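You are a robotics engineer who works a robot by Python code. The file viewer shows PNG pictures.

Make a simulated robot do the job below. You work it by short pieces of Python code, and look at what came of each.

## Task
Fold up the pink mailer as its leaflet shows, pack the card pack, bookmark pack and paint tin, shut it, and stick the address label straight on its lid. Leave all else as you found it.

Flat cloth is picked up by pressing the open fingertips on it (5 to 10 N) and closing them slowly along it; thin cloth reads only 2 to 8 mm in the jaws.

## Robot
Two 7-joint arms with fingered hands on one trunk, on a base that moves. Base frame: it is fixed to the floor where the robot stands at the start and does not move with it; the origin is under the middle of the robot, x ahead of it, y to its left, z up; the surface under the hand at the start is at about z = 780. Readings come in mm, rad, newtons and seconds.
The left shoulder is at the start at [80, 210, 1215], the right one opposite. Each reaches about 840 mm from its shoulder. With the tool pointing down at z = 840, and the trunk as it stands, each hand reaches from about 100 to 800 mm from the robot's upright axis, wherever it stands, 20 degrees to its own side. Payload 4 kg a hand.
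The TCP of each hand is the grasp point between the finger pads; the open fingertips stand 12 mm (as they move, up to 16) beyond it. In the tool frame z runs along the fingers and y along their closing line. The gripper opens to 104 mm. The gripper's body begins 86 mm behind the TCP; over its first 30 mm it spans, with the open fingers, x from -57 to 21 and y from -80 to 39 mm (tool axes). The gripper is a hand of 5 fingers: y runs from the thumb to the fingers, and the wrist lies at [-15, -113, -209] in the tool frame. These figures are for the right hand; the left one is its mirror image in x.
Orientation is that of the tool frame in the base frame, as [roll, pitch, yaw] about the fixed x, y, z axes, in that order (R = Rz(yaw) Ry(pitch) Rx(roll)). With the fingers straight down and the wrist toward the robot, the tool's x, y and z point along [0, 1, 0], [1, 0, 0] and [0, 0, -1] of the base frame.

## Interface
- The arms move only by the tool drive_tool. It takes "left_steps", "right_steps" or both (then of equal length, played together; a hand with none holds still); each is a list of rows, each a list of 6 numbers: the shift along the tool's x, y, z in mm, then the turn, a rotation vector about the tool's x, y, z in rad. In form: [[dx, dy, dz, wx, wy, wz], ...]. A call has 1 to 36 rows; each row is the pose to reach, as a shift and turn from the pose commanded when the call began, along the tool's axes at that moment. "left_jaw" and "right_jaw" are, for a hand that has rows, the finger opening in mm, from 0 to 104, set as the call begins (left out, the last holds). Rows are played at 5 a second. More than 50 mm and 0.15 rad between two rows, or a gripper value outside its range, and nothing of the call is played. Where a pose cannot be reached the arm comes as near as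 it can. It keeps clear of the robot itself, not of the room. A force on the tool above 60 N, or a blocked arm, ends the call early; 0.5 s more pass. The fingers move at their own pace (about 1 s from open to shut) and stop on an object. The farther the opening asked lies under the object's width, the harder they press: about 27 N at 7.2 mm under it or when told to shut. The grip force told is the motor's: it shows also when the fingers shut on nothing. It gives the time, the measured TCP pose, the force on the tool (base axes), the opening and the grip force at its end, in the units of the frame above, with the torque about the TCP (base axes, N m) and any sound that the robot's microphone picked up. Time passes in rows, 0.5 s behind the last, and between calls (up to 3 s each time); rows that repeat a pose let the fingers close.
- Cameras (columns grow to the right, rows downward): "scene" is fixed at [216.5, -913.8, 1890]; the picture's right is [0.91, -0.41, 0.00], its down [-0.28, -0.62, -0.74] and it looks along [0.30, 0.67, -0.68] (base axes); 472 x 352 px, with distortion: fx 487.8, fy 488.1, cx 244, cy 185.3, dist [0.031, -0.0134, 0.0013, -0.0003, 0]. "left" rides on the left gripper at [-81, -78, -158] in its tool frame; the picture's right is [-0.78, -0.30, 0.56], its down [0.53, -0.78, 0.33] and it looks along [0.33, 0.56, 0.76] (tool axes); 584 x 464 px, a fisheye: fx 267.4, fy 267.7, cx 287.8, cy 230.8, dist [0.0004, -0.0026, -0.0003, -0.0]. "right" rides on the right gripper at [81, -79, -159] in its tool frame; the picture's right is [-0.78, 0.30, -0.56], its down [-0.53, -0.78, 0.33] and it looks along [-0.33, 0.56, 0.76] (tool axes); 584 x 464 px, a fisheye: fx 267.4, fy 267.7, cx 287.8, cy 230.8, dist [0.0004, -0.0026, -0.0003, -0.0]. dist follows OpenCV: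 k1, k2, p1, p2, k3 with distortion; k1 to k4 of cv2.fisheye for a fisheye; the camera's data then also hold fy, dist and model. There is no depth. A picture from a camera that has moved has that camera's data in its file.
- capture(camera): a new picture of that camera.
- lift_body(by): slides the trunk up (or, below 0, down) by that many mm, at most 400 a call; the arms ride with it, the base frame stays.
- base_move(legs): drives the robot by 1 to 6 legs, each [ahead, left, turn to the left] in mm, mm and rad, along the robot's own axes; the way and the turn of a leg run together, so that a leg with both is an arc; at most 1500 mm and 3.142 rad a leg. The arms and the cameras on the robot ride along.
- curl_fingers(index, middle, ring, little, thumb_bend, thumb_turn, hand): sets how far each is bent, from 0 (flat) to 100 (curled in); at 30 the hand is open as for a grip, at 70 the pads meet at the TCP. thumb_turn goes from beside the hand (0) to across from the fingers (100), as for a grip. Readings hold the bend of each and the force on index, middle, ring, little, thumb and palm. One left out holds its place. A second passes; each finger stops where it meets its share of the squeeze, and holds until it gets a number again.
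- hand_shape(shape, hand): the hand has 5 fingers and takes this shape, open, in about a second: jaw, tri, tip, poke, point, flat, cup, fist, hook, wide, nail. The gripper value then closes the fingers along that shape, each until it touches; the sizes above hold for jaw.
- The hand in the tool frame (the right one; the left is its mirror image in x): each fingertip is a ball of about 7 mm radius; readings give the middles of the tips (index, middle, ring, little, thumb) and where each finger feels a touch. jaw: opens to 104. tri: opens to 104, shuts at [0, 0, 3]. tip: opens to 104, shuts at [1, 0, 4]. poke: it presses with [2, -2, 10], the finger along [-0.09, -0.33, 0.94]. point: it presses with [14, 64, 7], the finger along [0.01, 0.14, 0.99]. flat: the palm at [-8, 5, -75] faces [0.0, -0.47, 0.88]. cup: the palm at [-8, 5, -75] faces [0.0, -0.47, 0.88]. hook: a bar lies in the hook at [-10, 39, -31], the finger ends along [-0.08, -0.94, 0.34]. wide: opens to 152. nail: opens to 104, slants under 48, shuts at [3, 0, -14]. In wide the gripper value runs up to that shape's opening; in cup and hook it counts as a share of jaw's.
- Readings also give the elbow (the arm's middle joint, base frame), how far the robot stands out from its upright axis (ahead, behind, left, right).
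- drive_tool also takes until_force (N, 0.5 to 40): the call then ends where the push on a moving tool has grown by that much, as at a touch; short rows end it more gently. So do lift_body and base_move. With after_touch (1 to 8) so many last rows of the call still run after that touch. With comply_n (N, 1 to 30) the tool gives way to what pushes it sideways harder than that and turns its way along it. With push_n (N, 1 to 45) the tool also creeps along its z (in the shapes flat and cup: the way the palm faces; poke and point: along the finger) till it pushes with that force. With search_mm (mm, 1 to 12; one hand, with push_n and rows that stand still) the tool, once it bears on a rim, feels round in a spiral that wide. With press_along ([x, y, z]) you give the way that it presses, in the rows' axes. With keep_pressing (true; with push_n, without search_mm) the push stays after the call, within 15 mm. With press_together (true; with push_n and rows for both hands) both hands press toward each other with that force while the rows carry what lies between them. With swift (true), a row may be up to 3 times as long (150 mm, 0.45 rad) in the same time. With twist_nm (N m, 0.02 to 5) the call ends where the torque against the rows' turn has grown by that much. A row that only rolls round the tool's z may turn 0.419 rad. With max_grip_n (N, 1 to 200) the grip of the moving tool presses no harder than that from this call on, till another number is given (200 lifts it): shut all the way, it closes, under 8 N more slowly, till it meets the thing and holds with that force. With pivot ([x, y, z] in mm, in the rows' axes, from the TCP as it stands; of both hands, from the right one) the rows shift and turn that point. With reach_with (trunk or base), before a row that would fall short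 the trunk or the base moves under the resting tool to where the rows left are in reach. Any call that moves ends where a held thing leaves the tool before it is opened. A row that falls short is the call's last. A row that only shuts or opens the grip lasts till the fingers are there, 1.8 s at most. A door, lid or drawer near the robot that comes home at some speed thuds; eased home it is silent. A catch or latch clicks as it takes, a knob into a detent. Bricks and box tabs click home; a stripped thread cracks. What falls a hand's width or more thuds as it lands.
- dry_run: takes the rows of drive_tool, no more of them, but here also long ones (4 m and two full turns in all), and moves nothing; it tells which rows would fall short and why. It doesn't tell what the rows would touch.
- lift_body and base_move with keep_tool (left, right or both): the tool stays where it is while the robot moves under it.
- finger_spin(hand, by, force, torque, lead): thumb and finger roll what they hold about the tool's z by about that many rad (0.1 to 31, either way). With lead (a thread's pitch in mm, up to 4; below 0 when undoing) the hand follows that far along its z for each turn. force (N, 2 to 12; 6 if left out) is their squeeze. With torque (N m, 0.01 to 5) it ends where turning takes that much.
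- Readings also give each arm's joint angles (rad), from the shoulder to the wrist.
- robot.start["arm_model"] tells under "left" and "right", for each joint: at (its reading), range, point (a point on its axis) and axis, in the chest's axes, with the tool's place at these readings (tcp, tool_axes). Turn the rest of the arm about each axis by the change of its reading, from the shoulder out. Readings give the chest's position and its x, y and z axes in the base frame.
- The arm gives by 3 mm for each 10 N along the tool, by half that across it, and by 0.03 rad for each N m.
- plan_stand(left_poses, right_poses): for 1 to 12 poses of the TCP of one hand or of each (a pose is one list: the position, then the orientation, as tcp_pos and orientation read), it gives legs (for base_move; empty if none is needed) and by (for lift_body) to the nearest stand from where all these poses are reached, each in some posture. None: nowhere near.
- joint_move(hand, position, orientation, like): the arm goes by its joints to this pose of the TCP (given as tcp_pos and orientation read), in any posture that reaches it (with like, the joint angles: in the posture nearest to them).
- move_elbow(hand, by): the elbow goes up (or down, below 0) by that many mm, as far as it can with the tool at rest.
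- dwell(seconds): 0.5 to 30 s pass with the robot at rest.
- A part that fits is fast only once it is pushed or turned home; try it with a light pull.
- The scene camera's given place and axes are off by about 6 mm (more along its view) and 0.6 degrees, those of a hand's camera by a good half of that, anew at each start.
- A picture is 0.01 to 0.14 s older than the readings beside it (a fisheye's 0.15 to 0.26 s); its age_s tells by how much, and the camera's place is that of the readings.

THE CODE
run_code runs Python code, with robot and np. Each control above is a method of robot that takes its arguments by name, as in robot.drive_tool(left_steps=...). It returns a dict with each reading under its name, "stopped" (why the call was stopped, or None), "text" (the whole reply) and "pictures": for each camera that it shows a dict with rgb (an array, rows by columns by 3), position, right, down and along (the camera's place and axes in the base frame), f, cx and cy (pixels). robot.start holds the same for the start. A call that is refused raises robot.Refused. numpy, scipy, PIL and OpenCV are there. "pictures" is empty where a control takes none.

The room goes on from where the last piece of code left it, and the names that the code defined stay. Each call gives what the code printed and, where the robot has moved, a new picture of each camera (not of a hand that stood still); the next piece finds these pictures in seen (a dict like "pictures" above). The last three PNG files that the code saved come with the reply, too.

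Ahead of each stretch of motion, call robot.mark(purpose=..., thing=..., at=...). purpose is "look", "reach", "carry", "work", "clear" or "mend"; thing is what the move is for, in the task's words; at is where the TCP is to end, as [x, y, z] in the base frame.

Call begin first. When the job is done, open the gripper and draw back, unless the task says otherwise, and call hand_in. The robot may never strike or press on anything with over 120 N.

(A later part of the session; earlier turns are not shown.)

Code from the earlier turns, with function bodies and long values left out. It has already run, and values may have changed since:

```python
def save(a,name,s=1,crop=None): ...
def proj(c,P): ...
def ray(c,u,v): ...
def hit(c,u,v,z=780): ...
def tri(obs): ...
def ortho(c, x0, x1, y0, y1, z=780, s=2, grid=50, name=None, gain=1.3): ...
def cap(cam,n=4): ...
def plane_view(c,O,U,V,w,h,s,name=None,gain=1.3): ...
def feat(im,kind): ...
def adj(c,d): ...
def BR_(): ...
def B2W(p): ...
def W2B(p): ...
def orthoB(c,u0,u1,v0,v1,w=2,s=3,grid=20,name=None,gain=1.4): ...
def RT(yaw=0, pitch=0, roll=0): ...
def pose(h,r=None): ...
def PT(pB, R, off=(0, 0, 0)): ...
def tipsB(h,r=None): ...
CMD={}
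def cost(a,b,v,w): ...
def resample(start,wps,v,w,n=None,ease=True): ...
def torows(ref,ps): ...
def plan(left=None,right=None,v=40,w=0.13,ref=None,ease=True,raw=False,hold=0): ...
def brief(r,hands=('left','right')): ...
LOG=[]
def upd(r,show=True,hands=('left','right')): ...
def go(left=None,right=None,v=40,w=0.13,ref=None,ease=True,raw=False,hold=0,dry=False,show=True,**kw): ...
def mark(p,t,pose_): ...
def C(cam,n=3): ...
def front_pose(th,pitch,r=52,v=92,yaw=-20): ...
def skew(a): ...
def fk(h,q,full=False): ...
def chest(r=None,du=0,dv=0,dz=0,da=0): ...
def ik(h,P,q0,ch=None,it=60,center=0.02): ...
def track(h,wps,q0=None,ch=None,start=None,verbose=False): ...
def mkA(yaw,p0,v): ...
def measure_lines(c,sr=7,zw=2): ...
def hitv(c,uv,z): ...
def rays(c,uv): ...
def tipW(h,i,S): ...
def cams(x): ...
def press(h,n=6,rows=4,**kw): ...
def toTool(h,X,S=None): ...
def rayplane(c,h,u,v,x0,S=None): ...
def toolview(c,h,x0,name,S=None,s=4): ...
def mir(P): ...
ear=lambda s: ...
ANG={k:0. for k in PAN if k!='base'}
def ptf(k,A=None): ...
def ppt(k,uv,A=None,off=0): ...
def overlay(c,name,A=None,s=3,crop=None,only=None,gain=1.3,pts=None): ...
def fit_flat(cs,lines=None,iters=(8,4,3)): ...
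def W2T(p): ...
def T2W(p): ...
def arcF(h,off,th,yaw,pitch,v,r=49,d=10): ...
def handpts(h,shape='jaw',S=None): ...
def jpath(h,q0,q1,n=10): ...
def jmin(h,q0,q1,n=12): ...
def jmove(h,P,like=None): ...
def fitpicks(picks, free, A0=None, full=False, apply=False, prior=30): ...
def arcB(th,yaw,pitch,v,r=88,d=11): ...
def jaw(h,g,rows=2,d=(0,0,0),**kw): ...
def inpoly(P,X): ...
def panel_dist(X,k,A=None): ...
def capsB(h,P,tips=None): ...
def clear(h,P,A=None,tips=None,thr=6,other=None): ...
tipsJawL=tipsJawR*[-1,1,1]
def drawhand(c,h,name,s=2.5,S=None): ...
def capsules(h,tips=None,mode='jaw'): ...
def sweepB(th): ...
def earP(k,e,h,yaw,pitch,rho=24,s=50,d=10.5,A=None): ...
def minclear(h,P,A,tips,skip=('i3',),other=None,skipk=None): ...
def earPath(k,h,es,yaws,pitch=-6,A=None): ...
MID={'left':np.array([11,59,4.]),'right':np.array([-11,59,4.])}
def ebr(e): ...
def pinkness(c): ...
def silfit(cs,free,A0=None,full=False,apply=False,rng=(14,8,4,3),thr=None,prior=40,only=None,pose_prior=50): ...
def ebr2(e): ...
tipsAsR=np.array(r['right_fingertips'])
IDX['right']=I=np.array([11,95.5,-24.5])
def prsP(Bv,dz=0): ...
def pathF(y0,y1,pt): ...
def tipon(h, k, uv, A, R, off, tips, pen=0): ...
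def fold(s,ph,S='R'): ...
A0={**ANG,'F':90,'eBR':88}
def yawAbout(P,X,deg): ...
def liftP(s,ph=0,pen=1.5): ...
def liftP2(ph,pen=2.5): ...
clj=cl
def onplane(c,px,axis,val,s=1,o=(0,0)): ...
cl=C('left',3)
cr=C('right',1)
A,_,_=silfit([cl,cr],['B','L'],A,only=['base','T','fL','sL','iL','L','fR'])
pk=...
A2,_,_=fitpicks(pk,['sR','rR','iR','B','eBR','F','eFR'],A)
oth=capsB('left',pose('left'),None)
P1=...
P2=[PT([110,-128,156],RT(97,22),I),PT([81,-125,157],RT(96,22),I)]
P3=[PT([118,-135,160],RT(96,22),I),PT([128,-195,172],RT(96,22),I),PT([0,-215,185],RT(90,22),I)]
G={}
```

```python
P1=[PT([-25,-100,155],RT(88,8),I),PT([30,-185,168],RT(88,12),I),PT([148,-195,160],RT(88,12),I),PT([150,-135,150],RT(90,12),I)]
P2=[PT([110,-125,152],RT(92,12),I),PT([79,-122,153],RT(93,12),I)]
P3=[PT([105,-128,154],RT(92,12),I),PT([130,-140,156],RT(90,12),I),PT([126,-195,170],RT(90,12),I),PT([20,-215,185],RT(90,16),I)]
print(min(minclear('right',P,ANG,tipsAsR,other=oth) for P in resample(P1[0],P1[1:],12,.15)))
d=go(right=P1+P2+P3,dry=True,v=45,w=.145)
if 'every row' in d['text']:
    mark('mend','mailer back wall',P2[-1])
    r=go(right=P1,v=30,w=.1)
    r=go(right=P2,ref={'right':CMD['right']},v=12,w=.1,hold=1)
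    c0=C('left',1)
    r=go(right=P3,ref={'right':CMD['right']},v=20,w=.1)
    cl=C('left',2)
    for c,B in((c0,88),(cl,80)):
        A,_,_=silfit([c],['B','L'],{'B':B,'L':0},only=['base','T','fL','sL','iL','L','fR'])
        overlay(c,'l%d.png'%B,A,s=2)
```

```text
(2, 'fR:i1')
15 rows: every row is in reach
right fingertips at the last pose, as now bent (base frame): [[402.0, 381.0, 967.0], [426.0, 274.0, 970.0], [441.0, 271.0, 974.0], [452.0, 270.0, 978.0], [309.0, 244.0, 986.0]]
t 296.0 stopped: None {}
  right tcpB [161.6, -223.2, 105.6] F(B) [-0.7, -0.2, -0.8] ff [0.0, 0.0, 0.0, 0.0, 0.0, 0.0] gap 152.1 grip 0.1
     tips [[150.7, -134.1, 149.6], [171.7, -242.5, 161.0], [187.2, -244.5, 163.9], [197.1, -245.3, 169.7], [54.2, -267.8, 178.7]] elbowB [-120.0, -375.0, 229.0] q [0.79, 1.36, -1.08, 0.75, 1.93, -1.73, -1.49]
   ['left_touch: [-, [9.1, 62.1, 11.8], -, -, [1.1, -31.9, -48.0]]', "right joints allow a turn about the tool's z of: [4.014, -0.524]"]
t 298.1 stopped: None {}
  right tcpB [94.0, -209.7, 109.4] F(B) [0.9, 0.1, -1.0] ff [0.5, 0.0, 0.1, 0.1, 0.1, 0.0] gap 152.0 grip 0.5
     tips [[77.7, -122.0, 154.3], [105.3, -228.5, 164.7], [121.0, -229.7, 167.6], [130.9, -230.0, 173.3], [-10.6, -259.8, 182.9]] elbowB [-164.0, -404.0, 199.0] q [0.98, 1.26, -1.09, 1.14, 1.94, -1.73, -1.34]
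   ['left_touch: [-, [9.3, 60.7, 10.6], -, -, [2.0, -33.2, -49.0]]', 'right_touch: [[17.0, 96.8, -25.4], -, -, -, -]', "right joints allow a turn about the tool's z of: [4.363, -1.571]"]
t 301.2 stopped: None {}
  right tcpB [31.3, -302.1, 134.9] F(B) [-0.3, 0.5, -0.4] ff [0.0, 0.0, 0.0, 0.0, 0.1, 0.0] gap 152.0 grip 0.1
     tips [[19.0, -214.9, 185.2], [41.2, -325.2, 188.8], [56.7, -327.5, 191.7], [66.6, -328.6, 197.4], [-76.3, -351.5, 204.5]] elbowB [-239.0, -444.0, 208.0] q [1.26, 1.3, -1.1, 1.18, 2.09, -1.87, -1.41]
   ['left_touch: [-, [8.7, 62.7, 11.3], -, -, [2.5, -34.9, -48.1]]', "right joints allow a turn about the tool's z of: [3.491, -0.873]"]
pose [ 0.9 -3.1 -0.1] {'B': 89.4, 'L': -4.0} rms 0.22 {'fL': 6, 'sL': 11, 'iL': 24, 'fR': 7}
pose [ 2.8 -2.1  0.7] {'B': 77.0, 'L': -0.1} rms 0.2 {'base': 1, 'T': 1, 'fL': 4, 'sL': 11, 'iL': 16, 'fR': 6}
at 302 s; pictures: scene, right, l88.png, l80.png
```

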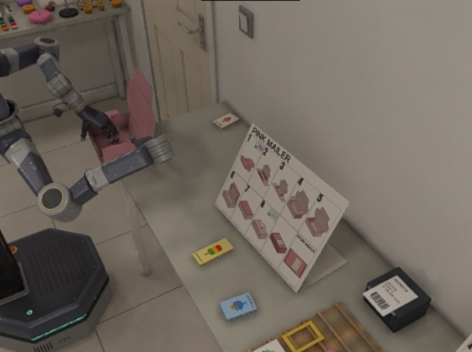

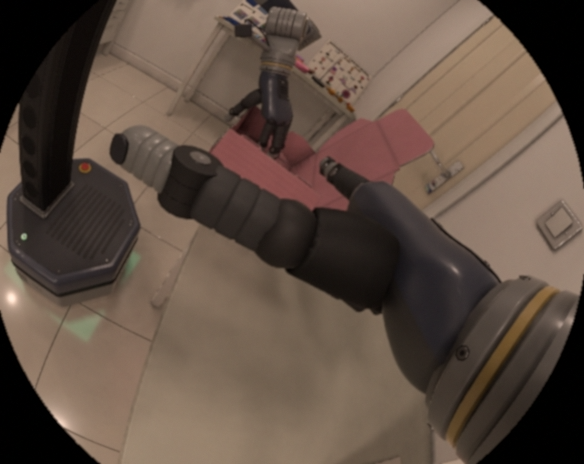

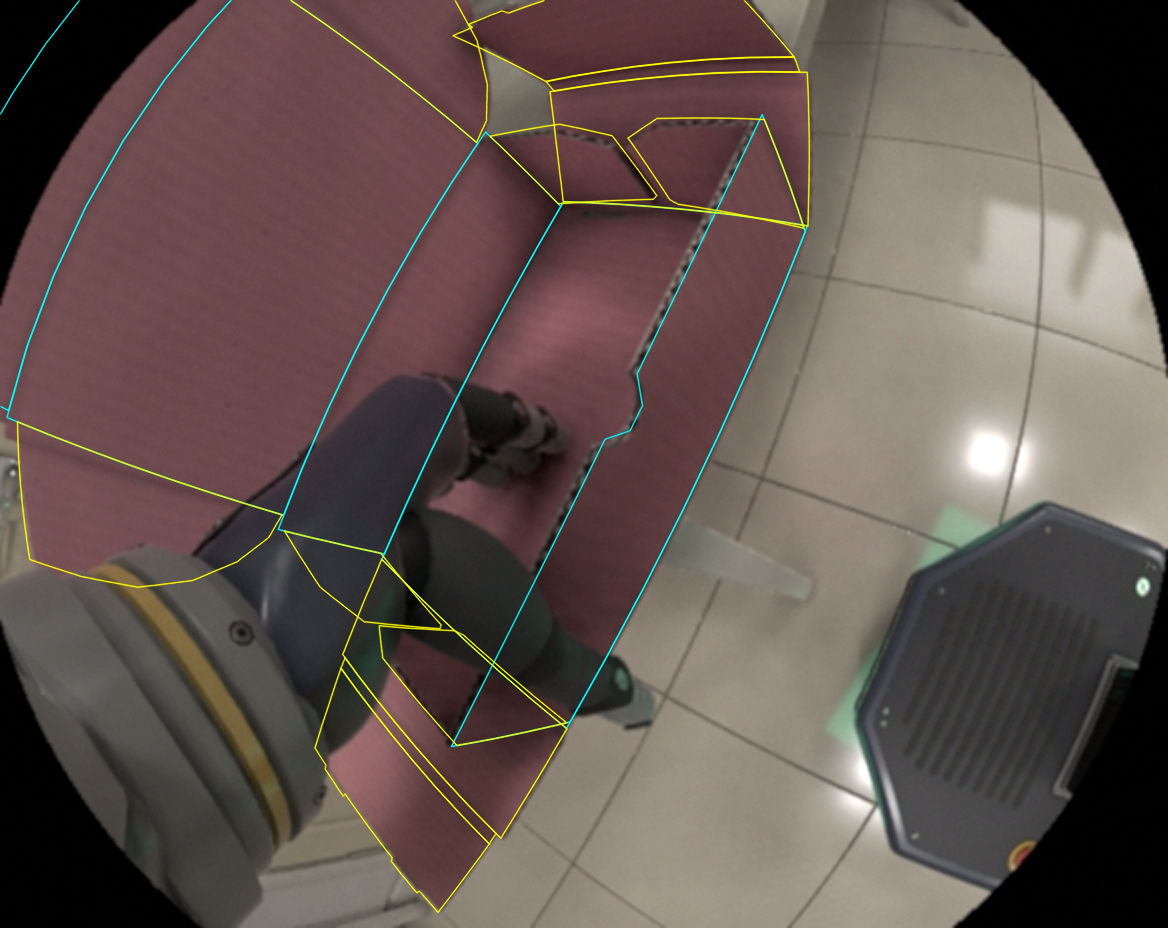

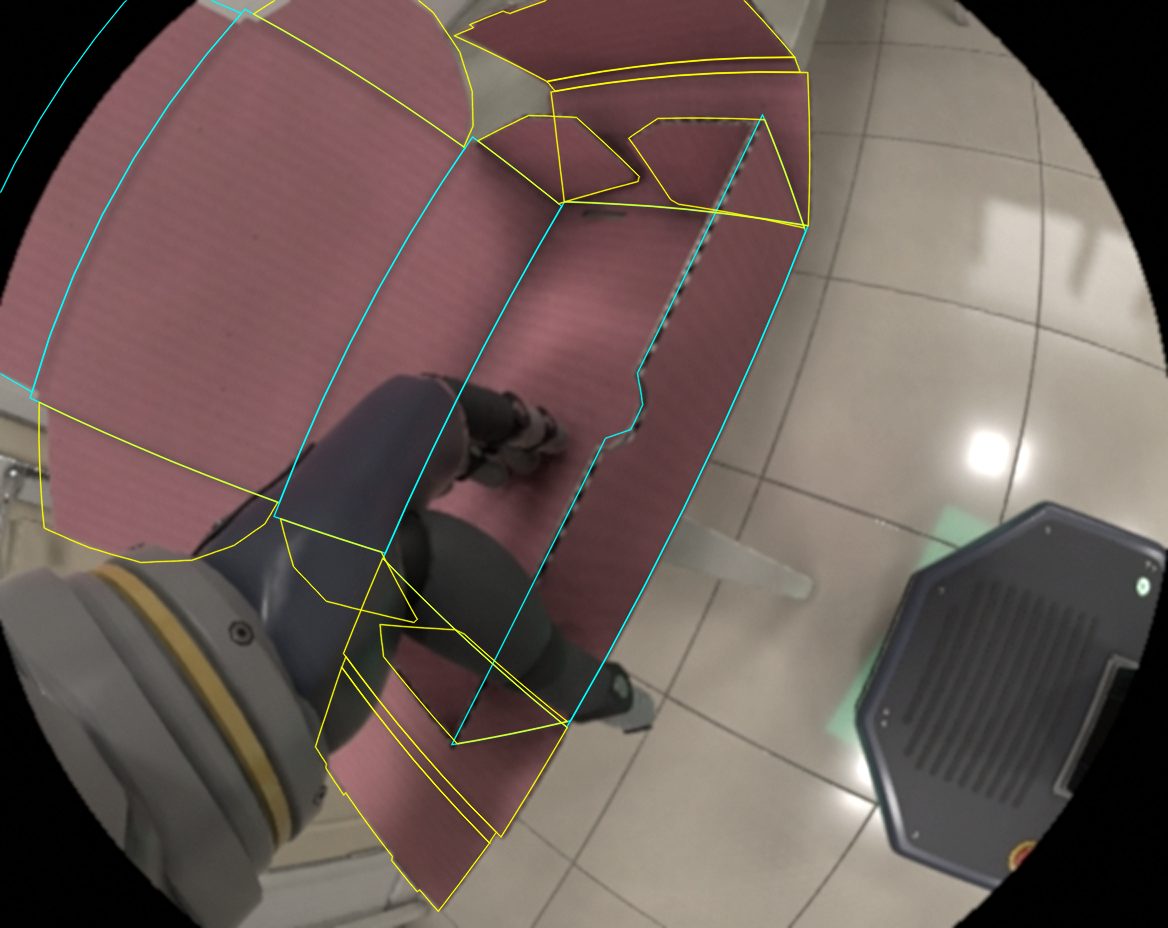

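```python
ANG.update(B=76.5,L=-1)
tipsH=np.array([[5.9,34.8,3.5],[-11,36,4],[-27.5,36,-0.2],[-42.4,37.1,-11.6],[0.3,-35.5,1.8]]);MH=np.array([-11,36,4.])
def st(s,ph,S='R'):
    a=min(.65*ph,88) if ph<150 else 88+(ph-150)/15;return {'s'+S:s,'r'+S:a,'i'+S:ph-a}
def rollP(s,ph,pen=1.5,u=-2):
    th=s+ph;d=56-(th-113)*.085;pt=np.interp(th,[113,180,215,240],[22,12,5,2])
    return tipon('right','iR',(u,-191.5-d),{**ANG,**st(s,ph)},RT(90,pt),MH,tipsH,pen)
S1=[(48,65),(60,72),(70,80),(78,85),(80,97),(82,110),(86,124),(89,140),(90,160)]
oth=capsB('left',pose('left'),None);RP=[]
for s,ph in S1:
    P,d,n=rollP(s,ph);RP.append(P);print(s,ph,d,n,W2B(P[0]+P[1]@MH).round(),W2B(P[0]+P[1]@tipsH[4]).round(),clear('right',P,{**ANG,**st(s,ph),'B':76 if ph<90 else 88},tipsH,thr=9,other=oth))
pre=[PT([2,-205,150],RT(90,22),MH),PT([-2,-168,120],RT(90,22),MH)]
print([minclear('right',P,ANG,tipsH) for P in pre])
go(right=pre+RP,dry=True,v=45,w=.145)
```

```text
48 65 9.1 m3 [  -2. -148.  115.] [ -13. -215.   91.] {'iR:i2': 6, 'iR:i3': 0, 'iR:m2': 2, 'iR:m3': -2, 'iR:r2': 5, 'iR:r3': 2}
60 72 8.5 m3 [  -2. -117.  114.] [ -13. -186.   93.] {'iR:i2': 8, 'iR:i3': 0, 'iR:m2': 3, 'iR:m3': -1, 'iR:r2': 7, 'iR:r3': 2}
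70 80 8.5 m3 [ -2. -93. 106.] [ -13. -163.   88.] {'iR:i3': -1, 'iR:m2': 6, 'iR:m3': -1, 'iR:r3': 3}
78 85 8.5 m3 [ -2. -78.  97.] [ -13. -147.   81.] {'iR:i3': -1, 'iR:m2': 8, 'iR:m3': -1, 'iR:r3': 3}
80 97 8.5 m3 [ -2. -71.  85.] [ -13. -142.   71.] {'iR:i3': -1, 'iR:m3': -1, 'iR:r3': 3, 'rR:t3': 5, 'sR:t3': 4}
82 110 8.5 m3 [ -2. -68.  71.] [ -13. -139.   61.] {'iR:i3': -1, 'iR:m3': -1, 'iR:r3': 2, 'rR:t3': 8, 'sR:t3': 4}
86 124 8.8 i3 [ -2. -67.  55.] [ -13. -139.   50.] {'iR:i3': -1, 'iR:m3': -1, 'iR:r3': 2, 'sR:t3': 9}
89 140 9.1 i3 [ -2. -72.  41.] [ -13. -144.   39.] {'iR:i3': -2, 'iR:m3': -1, 'iR:r3': 2}
90 160 9.5 i3 [ -2. -84.  31.] [ -13. -155.   31.] {'iR:i2': 9, 'iR:i3': -2, 'iR:l3': 5, 'iR:m3': -1, 'iR:r3': 1}
[(64, 'iR:m2'), (17, 'iR:m2')]
8 rows: every row is in reach
right fingertips at the last pose, as now bent (base frame): [[351.0, 573.0, 845.0], [376.0, 468.0, 874.0], [391.0, 467.0, 878.0], [402.0, 467.0, 883.0], [259.0, 443.0, 896.0]]
at 302 s; pictures: scene, left
```

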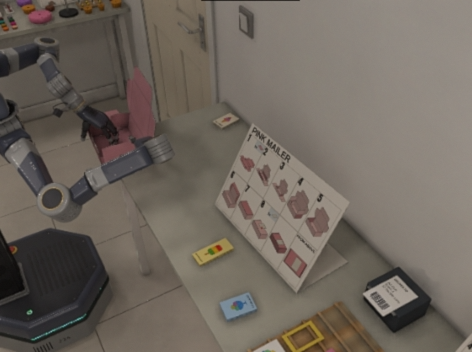

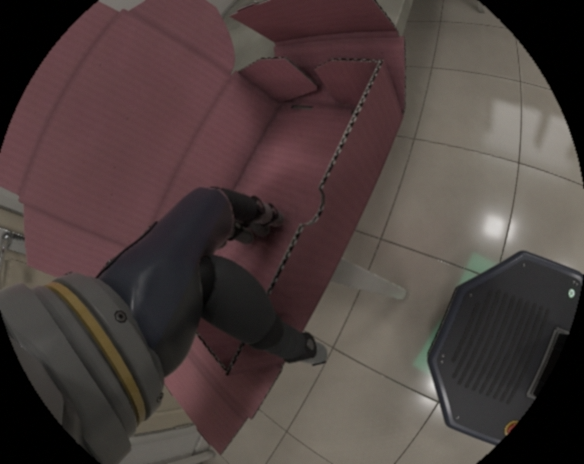

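```python
mark('reach','mailer right inner flap',pre[-1])
r=go(right=pre,v=10,w=.06,right_jaw=58,max_grip_n=200)
print(r['right_bend'],r['right_fingertips'])
```

```text
t 305.5 stopped: None {}
  right tcpB [-12.8, -201.5, 111.3] F(B) [0.5, -0.2, 0.7] ff [0.1, 0.0, 0.0, 0.0, 0.0, 0.0] gap 56.8 grip 0.1
     tips [[-18.9, -166.5, 121.1], [-1.9, -166.8, 121.4], [13.5, -167.8, 124.1], [30.5, -170.4, 137.4], [-12.4, -234.9, 94.7]] elbowB [-275.0, -426.0, 151.0] q [1.37, 1.07, -1.18, 1.58, 2.08, -1.68, -1.23]
   ['left_touch: [-, [9.4, 61.4, 11.0], -, -, [0.4, -33.4, -48.0]]', "right joints allow a turn about the tool's z of: [3.84, -1.92]"]
[48.0, 48.0, 48.0, 47.0, 49.0, 100.0] [[6.0, 36.1, 4.1], [-11.0, 35.9, 3.7], [-26.4, 36.0, 0.8], [-43.4, 38.5, -12.5], [-0.3, -37.2, 2.8]]
at 305 s; pictures: scene, right
```

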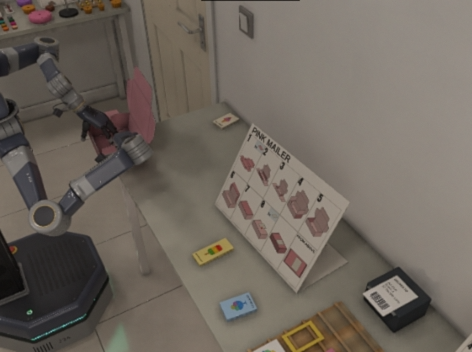

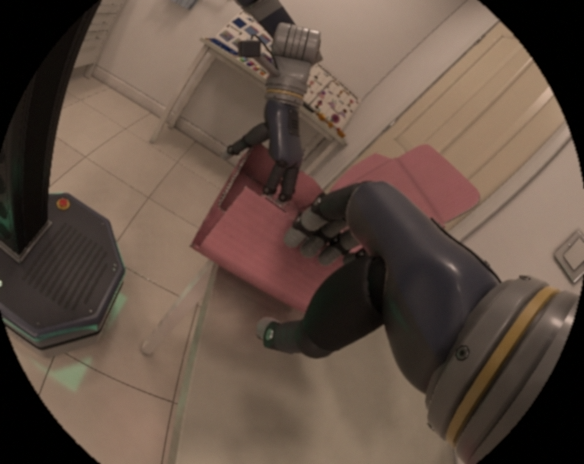

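```python
mark('work','mailer right inner flap',RP[6])
r=go(right=RP[:4],ref={'right':CMD['right']},v=13,w=.08)
c0=C('left',1)
r=go(right=RP[4:7],ref={'right':CMD['right']},v=5,w=.06,until_force=10)
cl=C('left',1)
overlay(c0,'l0.png',{**st(78,85)},s=4,crop=(150,0,450,160));overlay(cl,'l.png',{**st(86,124),'B':88},s=4,crop=(150,0,450,160));save(cl['rgb'],'l2.png',4,(150,0,450,160))
```

```text
t 307.9 stopped: None {}
  right tcpB [-13.0, -109.7, 94.0] F(B) [0.0, 0.6, 0.6] ff [0.1, 0.9, 0.1, 0.0, 0.1, 0.1] gap 56.8 grip 0.1
     tips [[-19.2, -73.8, 99.2], [-2.2, -73.9, 99.5], [13.2, -74.5, 102.3], [30.3, -75.3, 115.8], [-12.5, -144.9, 81.8]] elbowB [-237.0, -416.0, 153.0] q [1.22, 1.09, -1.27, 1.78, 1.91, -1.45, -0.99]
   ['left_touch: [-, [8.7, 62.1, 12.4], -, -, -]', 'right_touch: [-, [-8.1, 34.4, 12.3], -, -, -]', "right joints allow a turn about the tool's z of: [3.316, -2.443]"]
t 310.4 stopped: stopped in row 7 (right hand): the force on the tool changed by as much as was asked; the commanded pose now lies on the row's line, as far along as the tool got {}
  right tcpB [-12.2, -101.7, 77.5] F(B) [1.5, 1.4, 3.0] ff [0.0, 4.4, 0.1, 0.1, 0.0, 0.0] gap 57.2 grip 0.0
     tips [[-18.1, -65.4, 80.1], [-0.5, -63.8, 80.7], [14.3, -66.2, 83.3], [31.3, -66.1, 96.8], [-11.9, -137.8, 68.0]] elbowB [-227.0, -417.0, 156.0] q [1.18, 1.09, -1.31, 1.81, 1.82, -1.42, -0.94]
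   ['left_touch: [-, [6.9, 56.5, 12.8], -, -, -]', 'right_touch: [-, [-9.6, 37.5, 12.5], -, -, -]', "right joints allow a turn about the tool's z of: [3.142, -2.618]", "stopped in row 7 (right hand): the force on the tool changed by as much as was asked; the commanded pose now lies on the row's line, as far along as the tool got"]
at 311 s; pictures: scene, right, left, l0.png, l.png, l2.png
```

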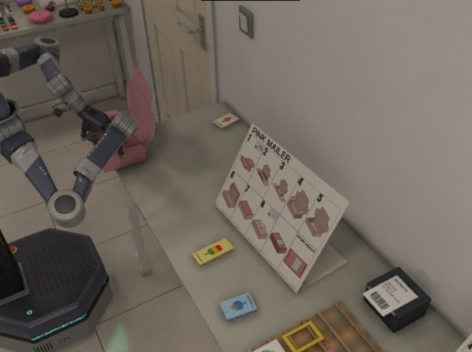

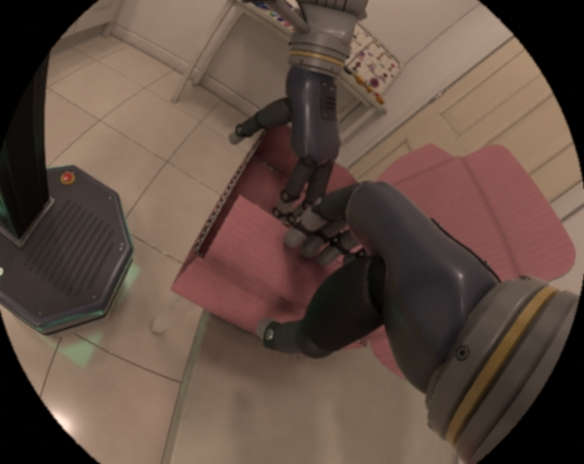

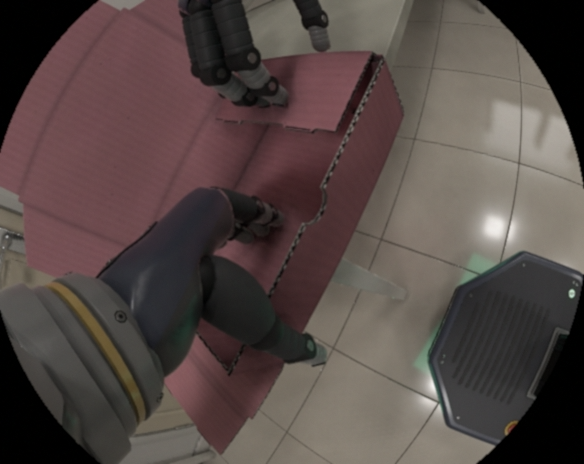

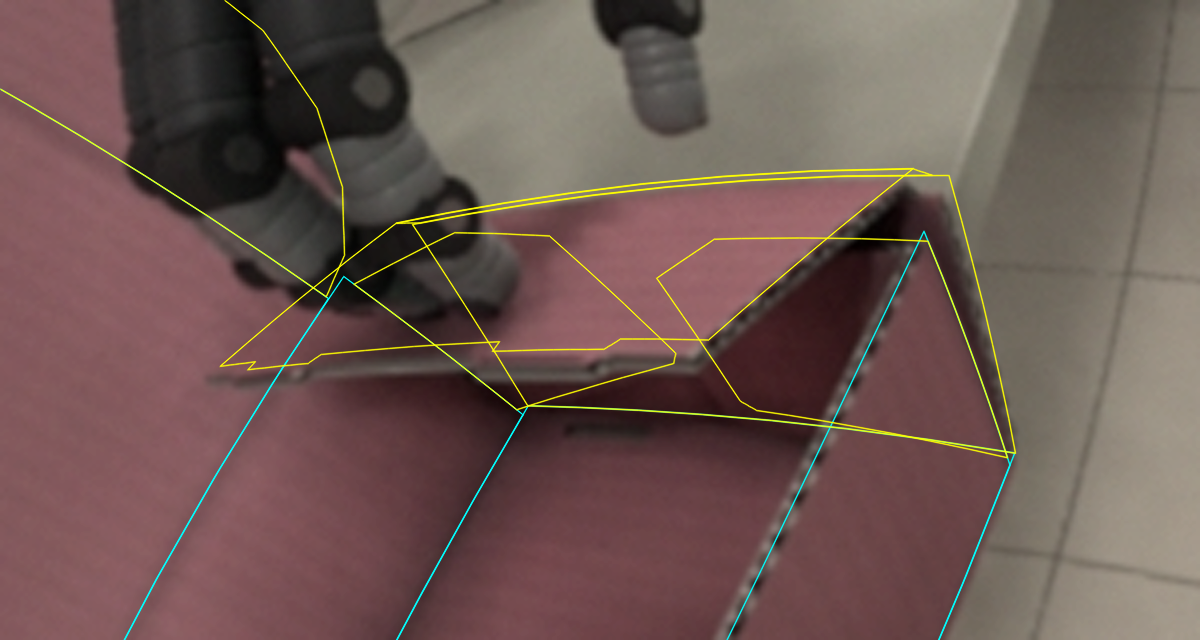

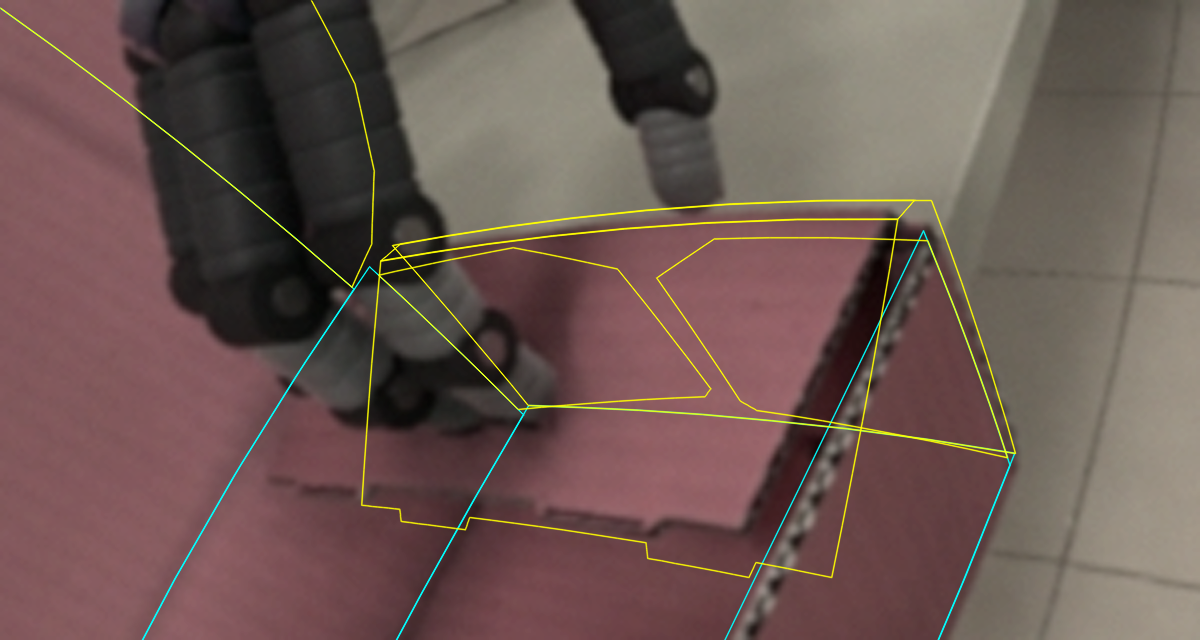

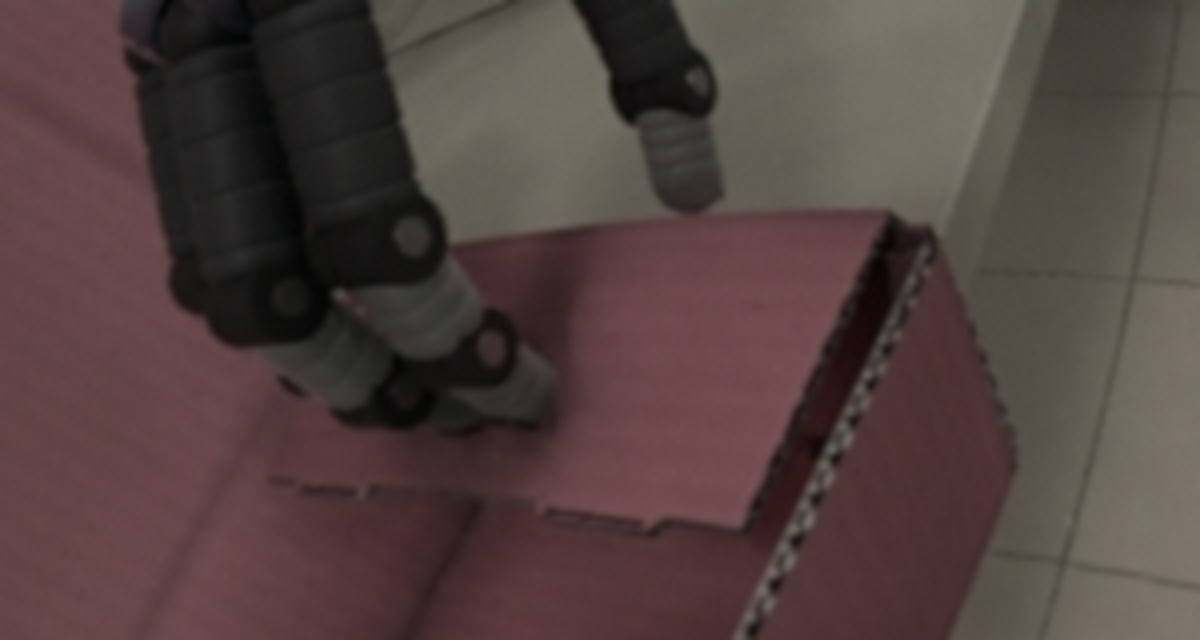

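```python
def cmd_on(h,start,wps):
    S=resample(start,wps,0.5,0.005,ease=False);p=pose(h)[0];i=int(np.argmin([np.linalg.norm(P[0]-p) for P in S]));CMD[h]=S[i];print('cmd',W2B(S[i][0]).round(1),'meas',W2B(p).round(1))
cmd_on('right',RP[3],RP[4:7])
cl=C('left',2);cr=C('right',1)
A,_,_=silfit([cl,cr],['B','L'],{'B':76,'L':-1,**st(91,96)},only=['base','T','fL','sL','iL','L'])
ANG.update(B=A['B'],L=A['L'],sR=91,rR=25,iR=71,F=87)
ML=MID['left'];oth=capsB('right',pose('right'),None)
def lidP(B,L,yaw,pt,v,pen=1):
    return tipon('left','T',(322,v),{**ANG,'B':B,'L':L},RT(yaw,pt),ML,tipsJawL,pen)
for yaw,pt in [(0,10),(0,25),(-10,20),(-10,35)]:
    for B,L in((76,-1),(90,1)):
        P,d,n=lidP(B,L,yaw,pt,55);print(yaw,pt,B,d,n,W2B(P[0]+P[1]@ML).round(),clear('left',P,{**ANG,'B':B,'L':L},tipsJawL,thr=9,other=oth),track('left',[PT([0,50,200],RT(-25,0),ML),P])[:2])
```

```text
cmd [ -13.  -106.3   76.4] meas [ -12.2 -101.7   77.5]
pose [ 3.  -0.5  0.6] {'B': 76.6, 'L': -1.3} rms 0.15 {'T': 43, 'fL': 30, 'sL': 11, 'iL': 2, 'L': 1}
0 10 76 42.5 i1 [178.  55. 231.] {'T:i1': -1, 'T:i2': 1} (np.float64(0.0), np.float64(0.4))
0 10 90 26.7 i2 [ 98.  55. 250.] {'T:i1': 1, 'T:i2': -1, 'T:i3': 8} (np.float64(0.0), np.float64(0.3))
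0 25 76 60.0 i1 [195.  55. 226.] {'T:i1': -4, 'T:l1': 5, 'T:m1': 7, 'T:palm': 7, 'T:r1': 5} (np.float64(0.0), np.float64(0.41))
0 25 90 41.1 i1 [112.  55. 250.] {'T:i1': -1, 'T:i2': 0} (np.float64(0.0), np.float64(0.32))
-10 20 76 60.0 i1 [195.  55. 226.] {'T:i1': -2} (np.float64(0.0), np.float64(0.41))
-10 20 90 39.4 i1 [111.  55. 250.] {'T:i1': -1, 'T:i2': 0} (np.float64(0.0), np.float64(0.4))
-10 35 76 60.0 i1 [195.  55. 226.] {'T:i1': -10, 'T:i2': 4, 'T:l1': 1, 'T:l2': 8, 'T:m1': -3, 'T:palm': 3, 'T:r1': -4} (np.float64(0.0), np.float64(0.41))
-10 35 90 58.0 i1 [129.  55. 251.] {'T:i1': -1, 'T:i2': 8} (np.float64(0.0), np.float64(0.41))
at 314 s; pictures: none, as the robot has not moved
```

```python
def lidP(B,L,yaw=-4,pt=-3,v=45,pen=1):
    return tipon('left','T',(326,v),{**ANG,'B':B,'L':L},RT(yaw,pt),ML,tipsJawL,pen)
LP=[]
for B,L in((76.6,-1.3),(83,0),(90.5,1)):
    P,d,n=lidP(B,L);LP.append(P);print(B,d,n,W2B(P[0]+P[1]@ML).round())
p,R=pose('left');X0=W2B(LP[0][0]+LP[0][1]@ML)
up=[(p+[0,0,25],R),PT([0,35,130],RT(-28,-6),ML),PT([70,45,275],RT(-12,-3),ML),PT([120,45,300],RT(-6,-3),ML),PT([X0[0]+4,45,292],RT(-4,-3),ML),PT(X0+[10,0,0],RT(-4,-3),ML)]
print([minclear('left',P,ANG,tipsJawL,other=oth) for P in resample(up[0],up[1:],35,.15)])
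d=go(left=up+LP,dry=True,v=45,w=.145)
if 'every row' in d['text']:
    mark('mend','mailer back wall',LP[-1])
    r=go(left=up[:1],v=14,ease=False,show=False)
    r=go(left=up[1:],v=36,w=.1)
    print('right F',r['right_contact_force'],r['right_finger forces'])
    cr=C('right',1);cl=C('left',1)
    A,_,_=silfit([cl,cr],['B','L'],{},only=['base','T','fL','fR','sL','iL','L','F'])
    overlay(cl,'l.png',A,s=2);overlay(cr,'r.png',A,s=2)
```

```text
76.6 28.2 i2 [164.  45. 239.]
83 23.3 i2 [128.  45. 249.]
90.5 18.7 i2 [ 88.  45. 254.]
[(14, 'F:t3'), (31, 'F:t3'), (46, 'hand'), (53, 'hand'), (73, 'hand'), (68, 'T:r2'), (62, 'T:r2'), (56, 'T:r2'), (38, 'T:r3'), (23, 'T:m3'), (23, 'T:i3'), (11, 'T:i2'), (8, 'T:i2')]
13 rows: every row is in reach
left fingertips at the last pose, as now bent (base frame): [[462.0, 626.0, 1033.0], [464.0, 642.0, 1032.0], [465.0, 658.0, 1036.0], [465.0, 674.0, 1055.0], [346.0, 637.0, 1042.0]]
t 320.3 stopped: None {}
  left tcpB [116.8, 36.6, 244.2] F(B) [-0.4, -0.9, 0.2] ff [0.0, 0.0, 0.0, 0.1, 0.1, 0.0] gap 95.8 grip 0.1
     tips [[173.8, 26.4, 237.8], [175.5, 42.5, 236.7], [177.5, 59.0, 241.6], [177.4, 75.1, 260.9], [56.8, 40.6, 246.9]] elbowB [-74.0, 331.0, 364.0] q [0.14, 1.81, -1.27, 1.34, 1.22, -1.61, 1.0]
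   ['right_touch: [-, [-10.8, 34.7, 11.5], -, -, -]', "left joints allow a turn about the tool's z of: [2.094, -1.047]"]
right F [0.2, 0.9, 3.2] [0.0, 3.8, 0.0, 0.0, 0.1, 0.0]
pose [ 3.5 -0.2 -0.3] {'B': 79.8, 'L': -4.7} rms 0.44 {'T': 35, 'fR': 19, 'sL': 10, 'iL': 27, 'F': 102, 'base': 1, 'fL': 27, 'L': 1}
at 321 s; pictures: scene, left, l.png, r.png
```

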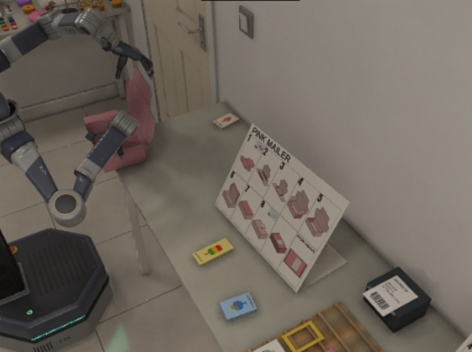

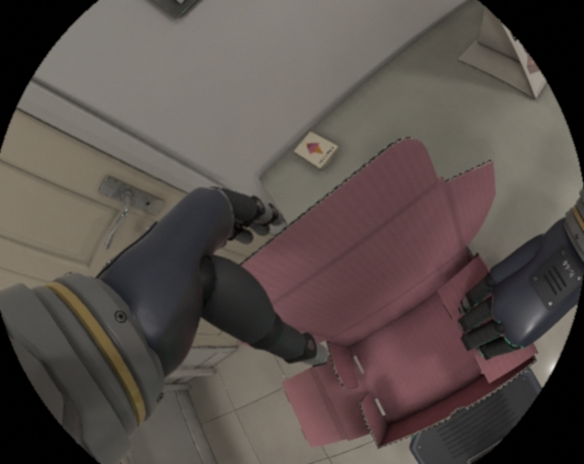

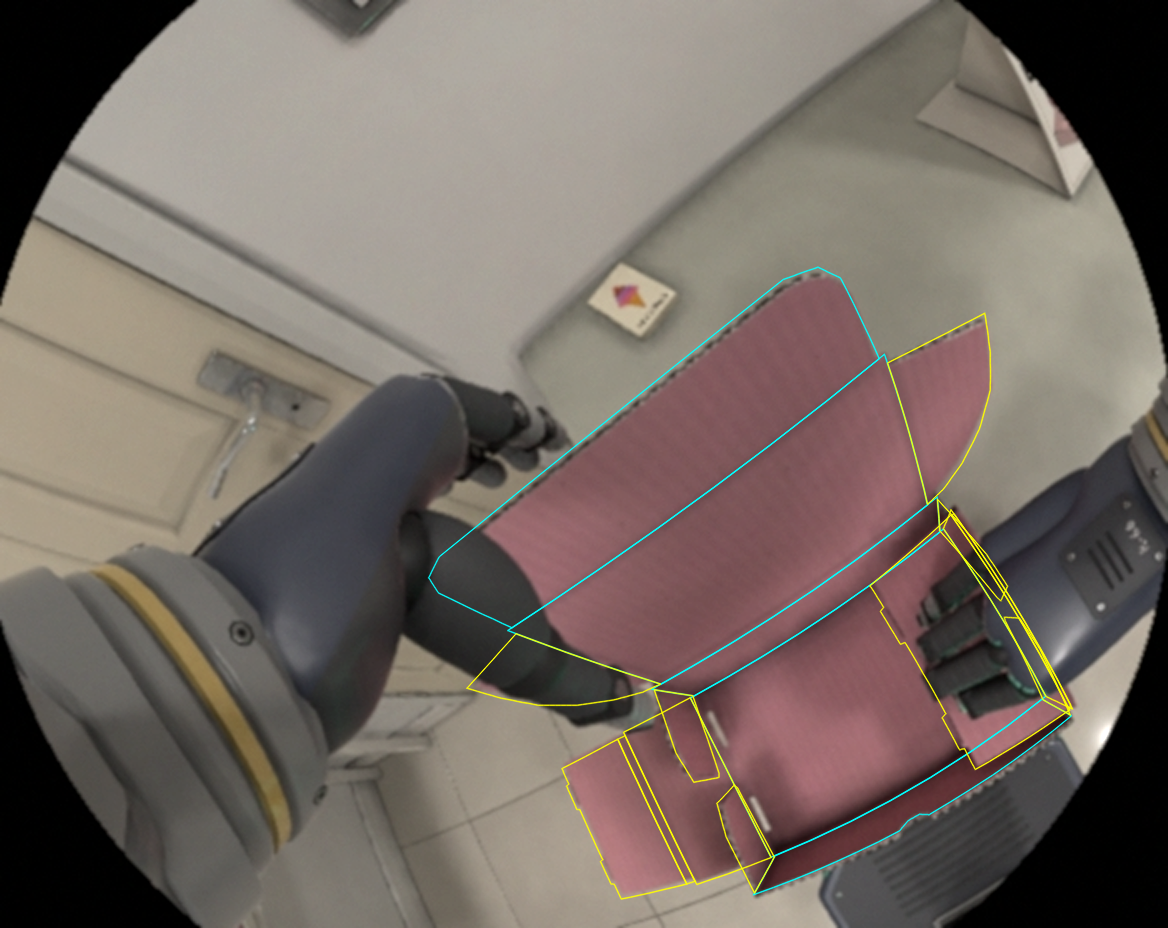

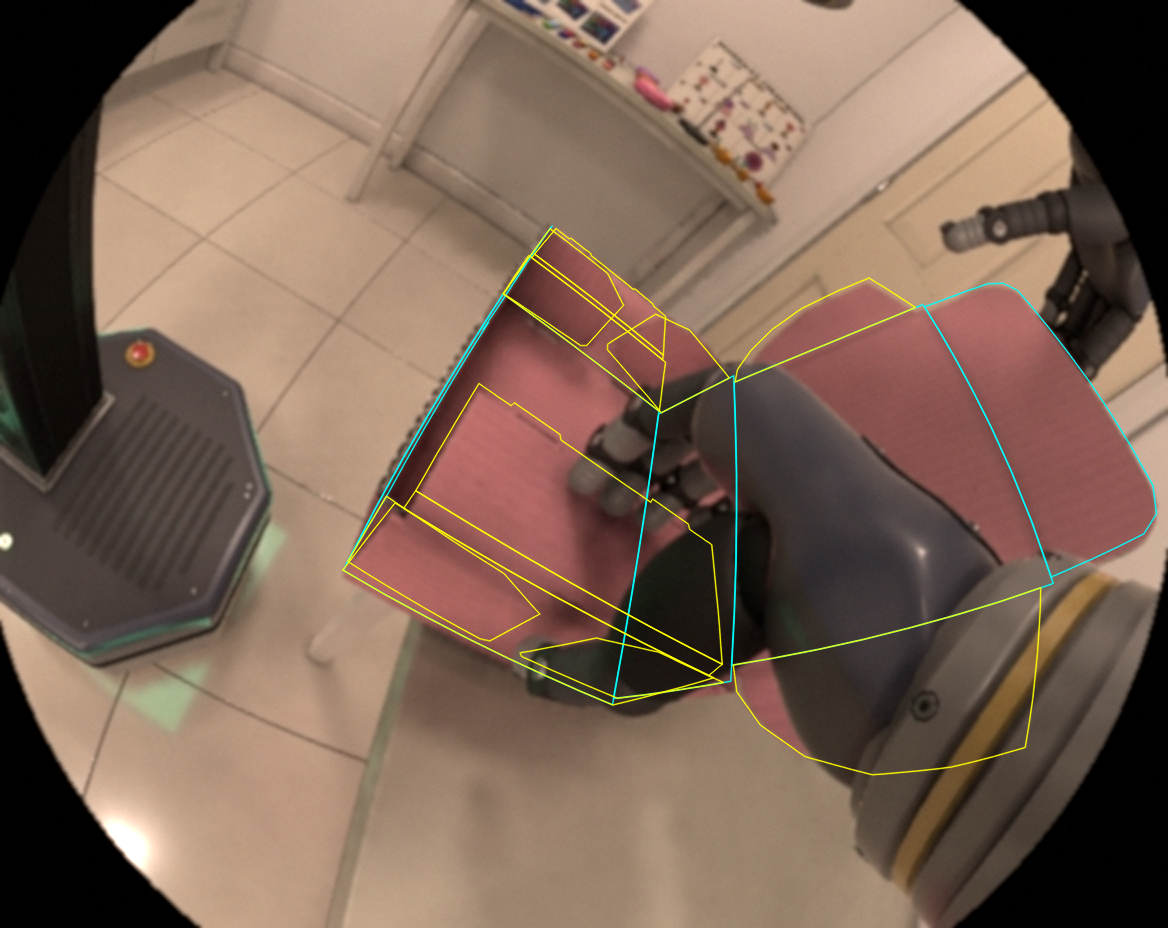

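```python
cCard=cl
r=go(left=LP,ref={'left':CMD['left']},v=11,w=.1)
print('right F',np.round(np.array(r['right_contact_force'])@BR_(),1),r['right_finger forces'],tipsB('right').round(1).tolist())
cr=C('right',1);cl=C('left',1)
A,_,_=silfit([cl,cr],['B','L','F'],{'B':89,'L':1,'F':85},only=['base','T','fL','fR','sL','iL','L','F'],prior=8)
overlay(cl,'l.png',A,s=3,crop=(200,60,584,464));overlay(cr,'r.png',A,s=2)
```

```text
t 325.8 stopped: None {}
  left tcpB [29.9, 35.2, 259.7] F(B) [-0.6, -0.1, -0.3] ff [0.1, 0.0, 0.0, 0.0, 0.0, 0.0] gap 95.8 grip 0.0
     tips [[87.8, 25.5, 253.6], [88.7, 41.1, 252.3], [90.6, 57.6, 257.1], [90.5, 73.7, 276.4], [-30.1, 39.3, 262.4]] elbowB [-83.0, 340.0, 378.0] q [0.19, 1.86, -1.18, 1.62, 1.29, -1.78, 1.23]
   ['right_touch: [-, [-11.6, 34.6, 11.3], -, -, -]', "left joints allow a turn about the tool's z of: [2.443, -0.524]"]
right F [-0.3 -0.2  1.9] [0.0, 1.2, 0.0, 0.1, 0.1, 0.1] [[-16.8, -65.7, 77.4], [-1.7, -65.7, 76.9], [15.6, -66.4, 80.4], [32.7, -66.2, 93.8], [-10.7, -138.2, 66.4]]
pose [ 0.4 -0.3 -0.4] {'B': 90.1, 'L': -0.2, 'F': 86.9} rms 0.38 {'T': 23, 'fL': 29, 'fR': 21, 'sL': 5, 'iL': 30, 'F': 121, 'base': 20, 'L': 2}
at 327 s; pictures: scene, left, l.png, r.png
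```

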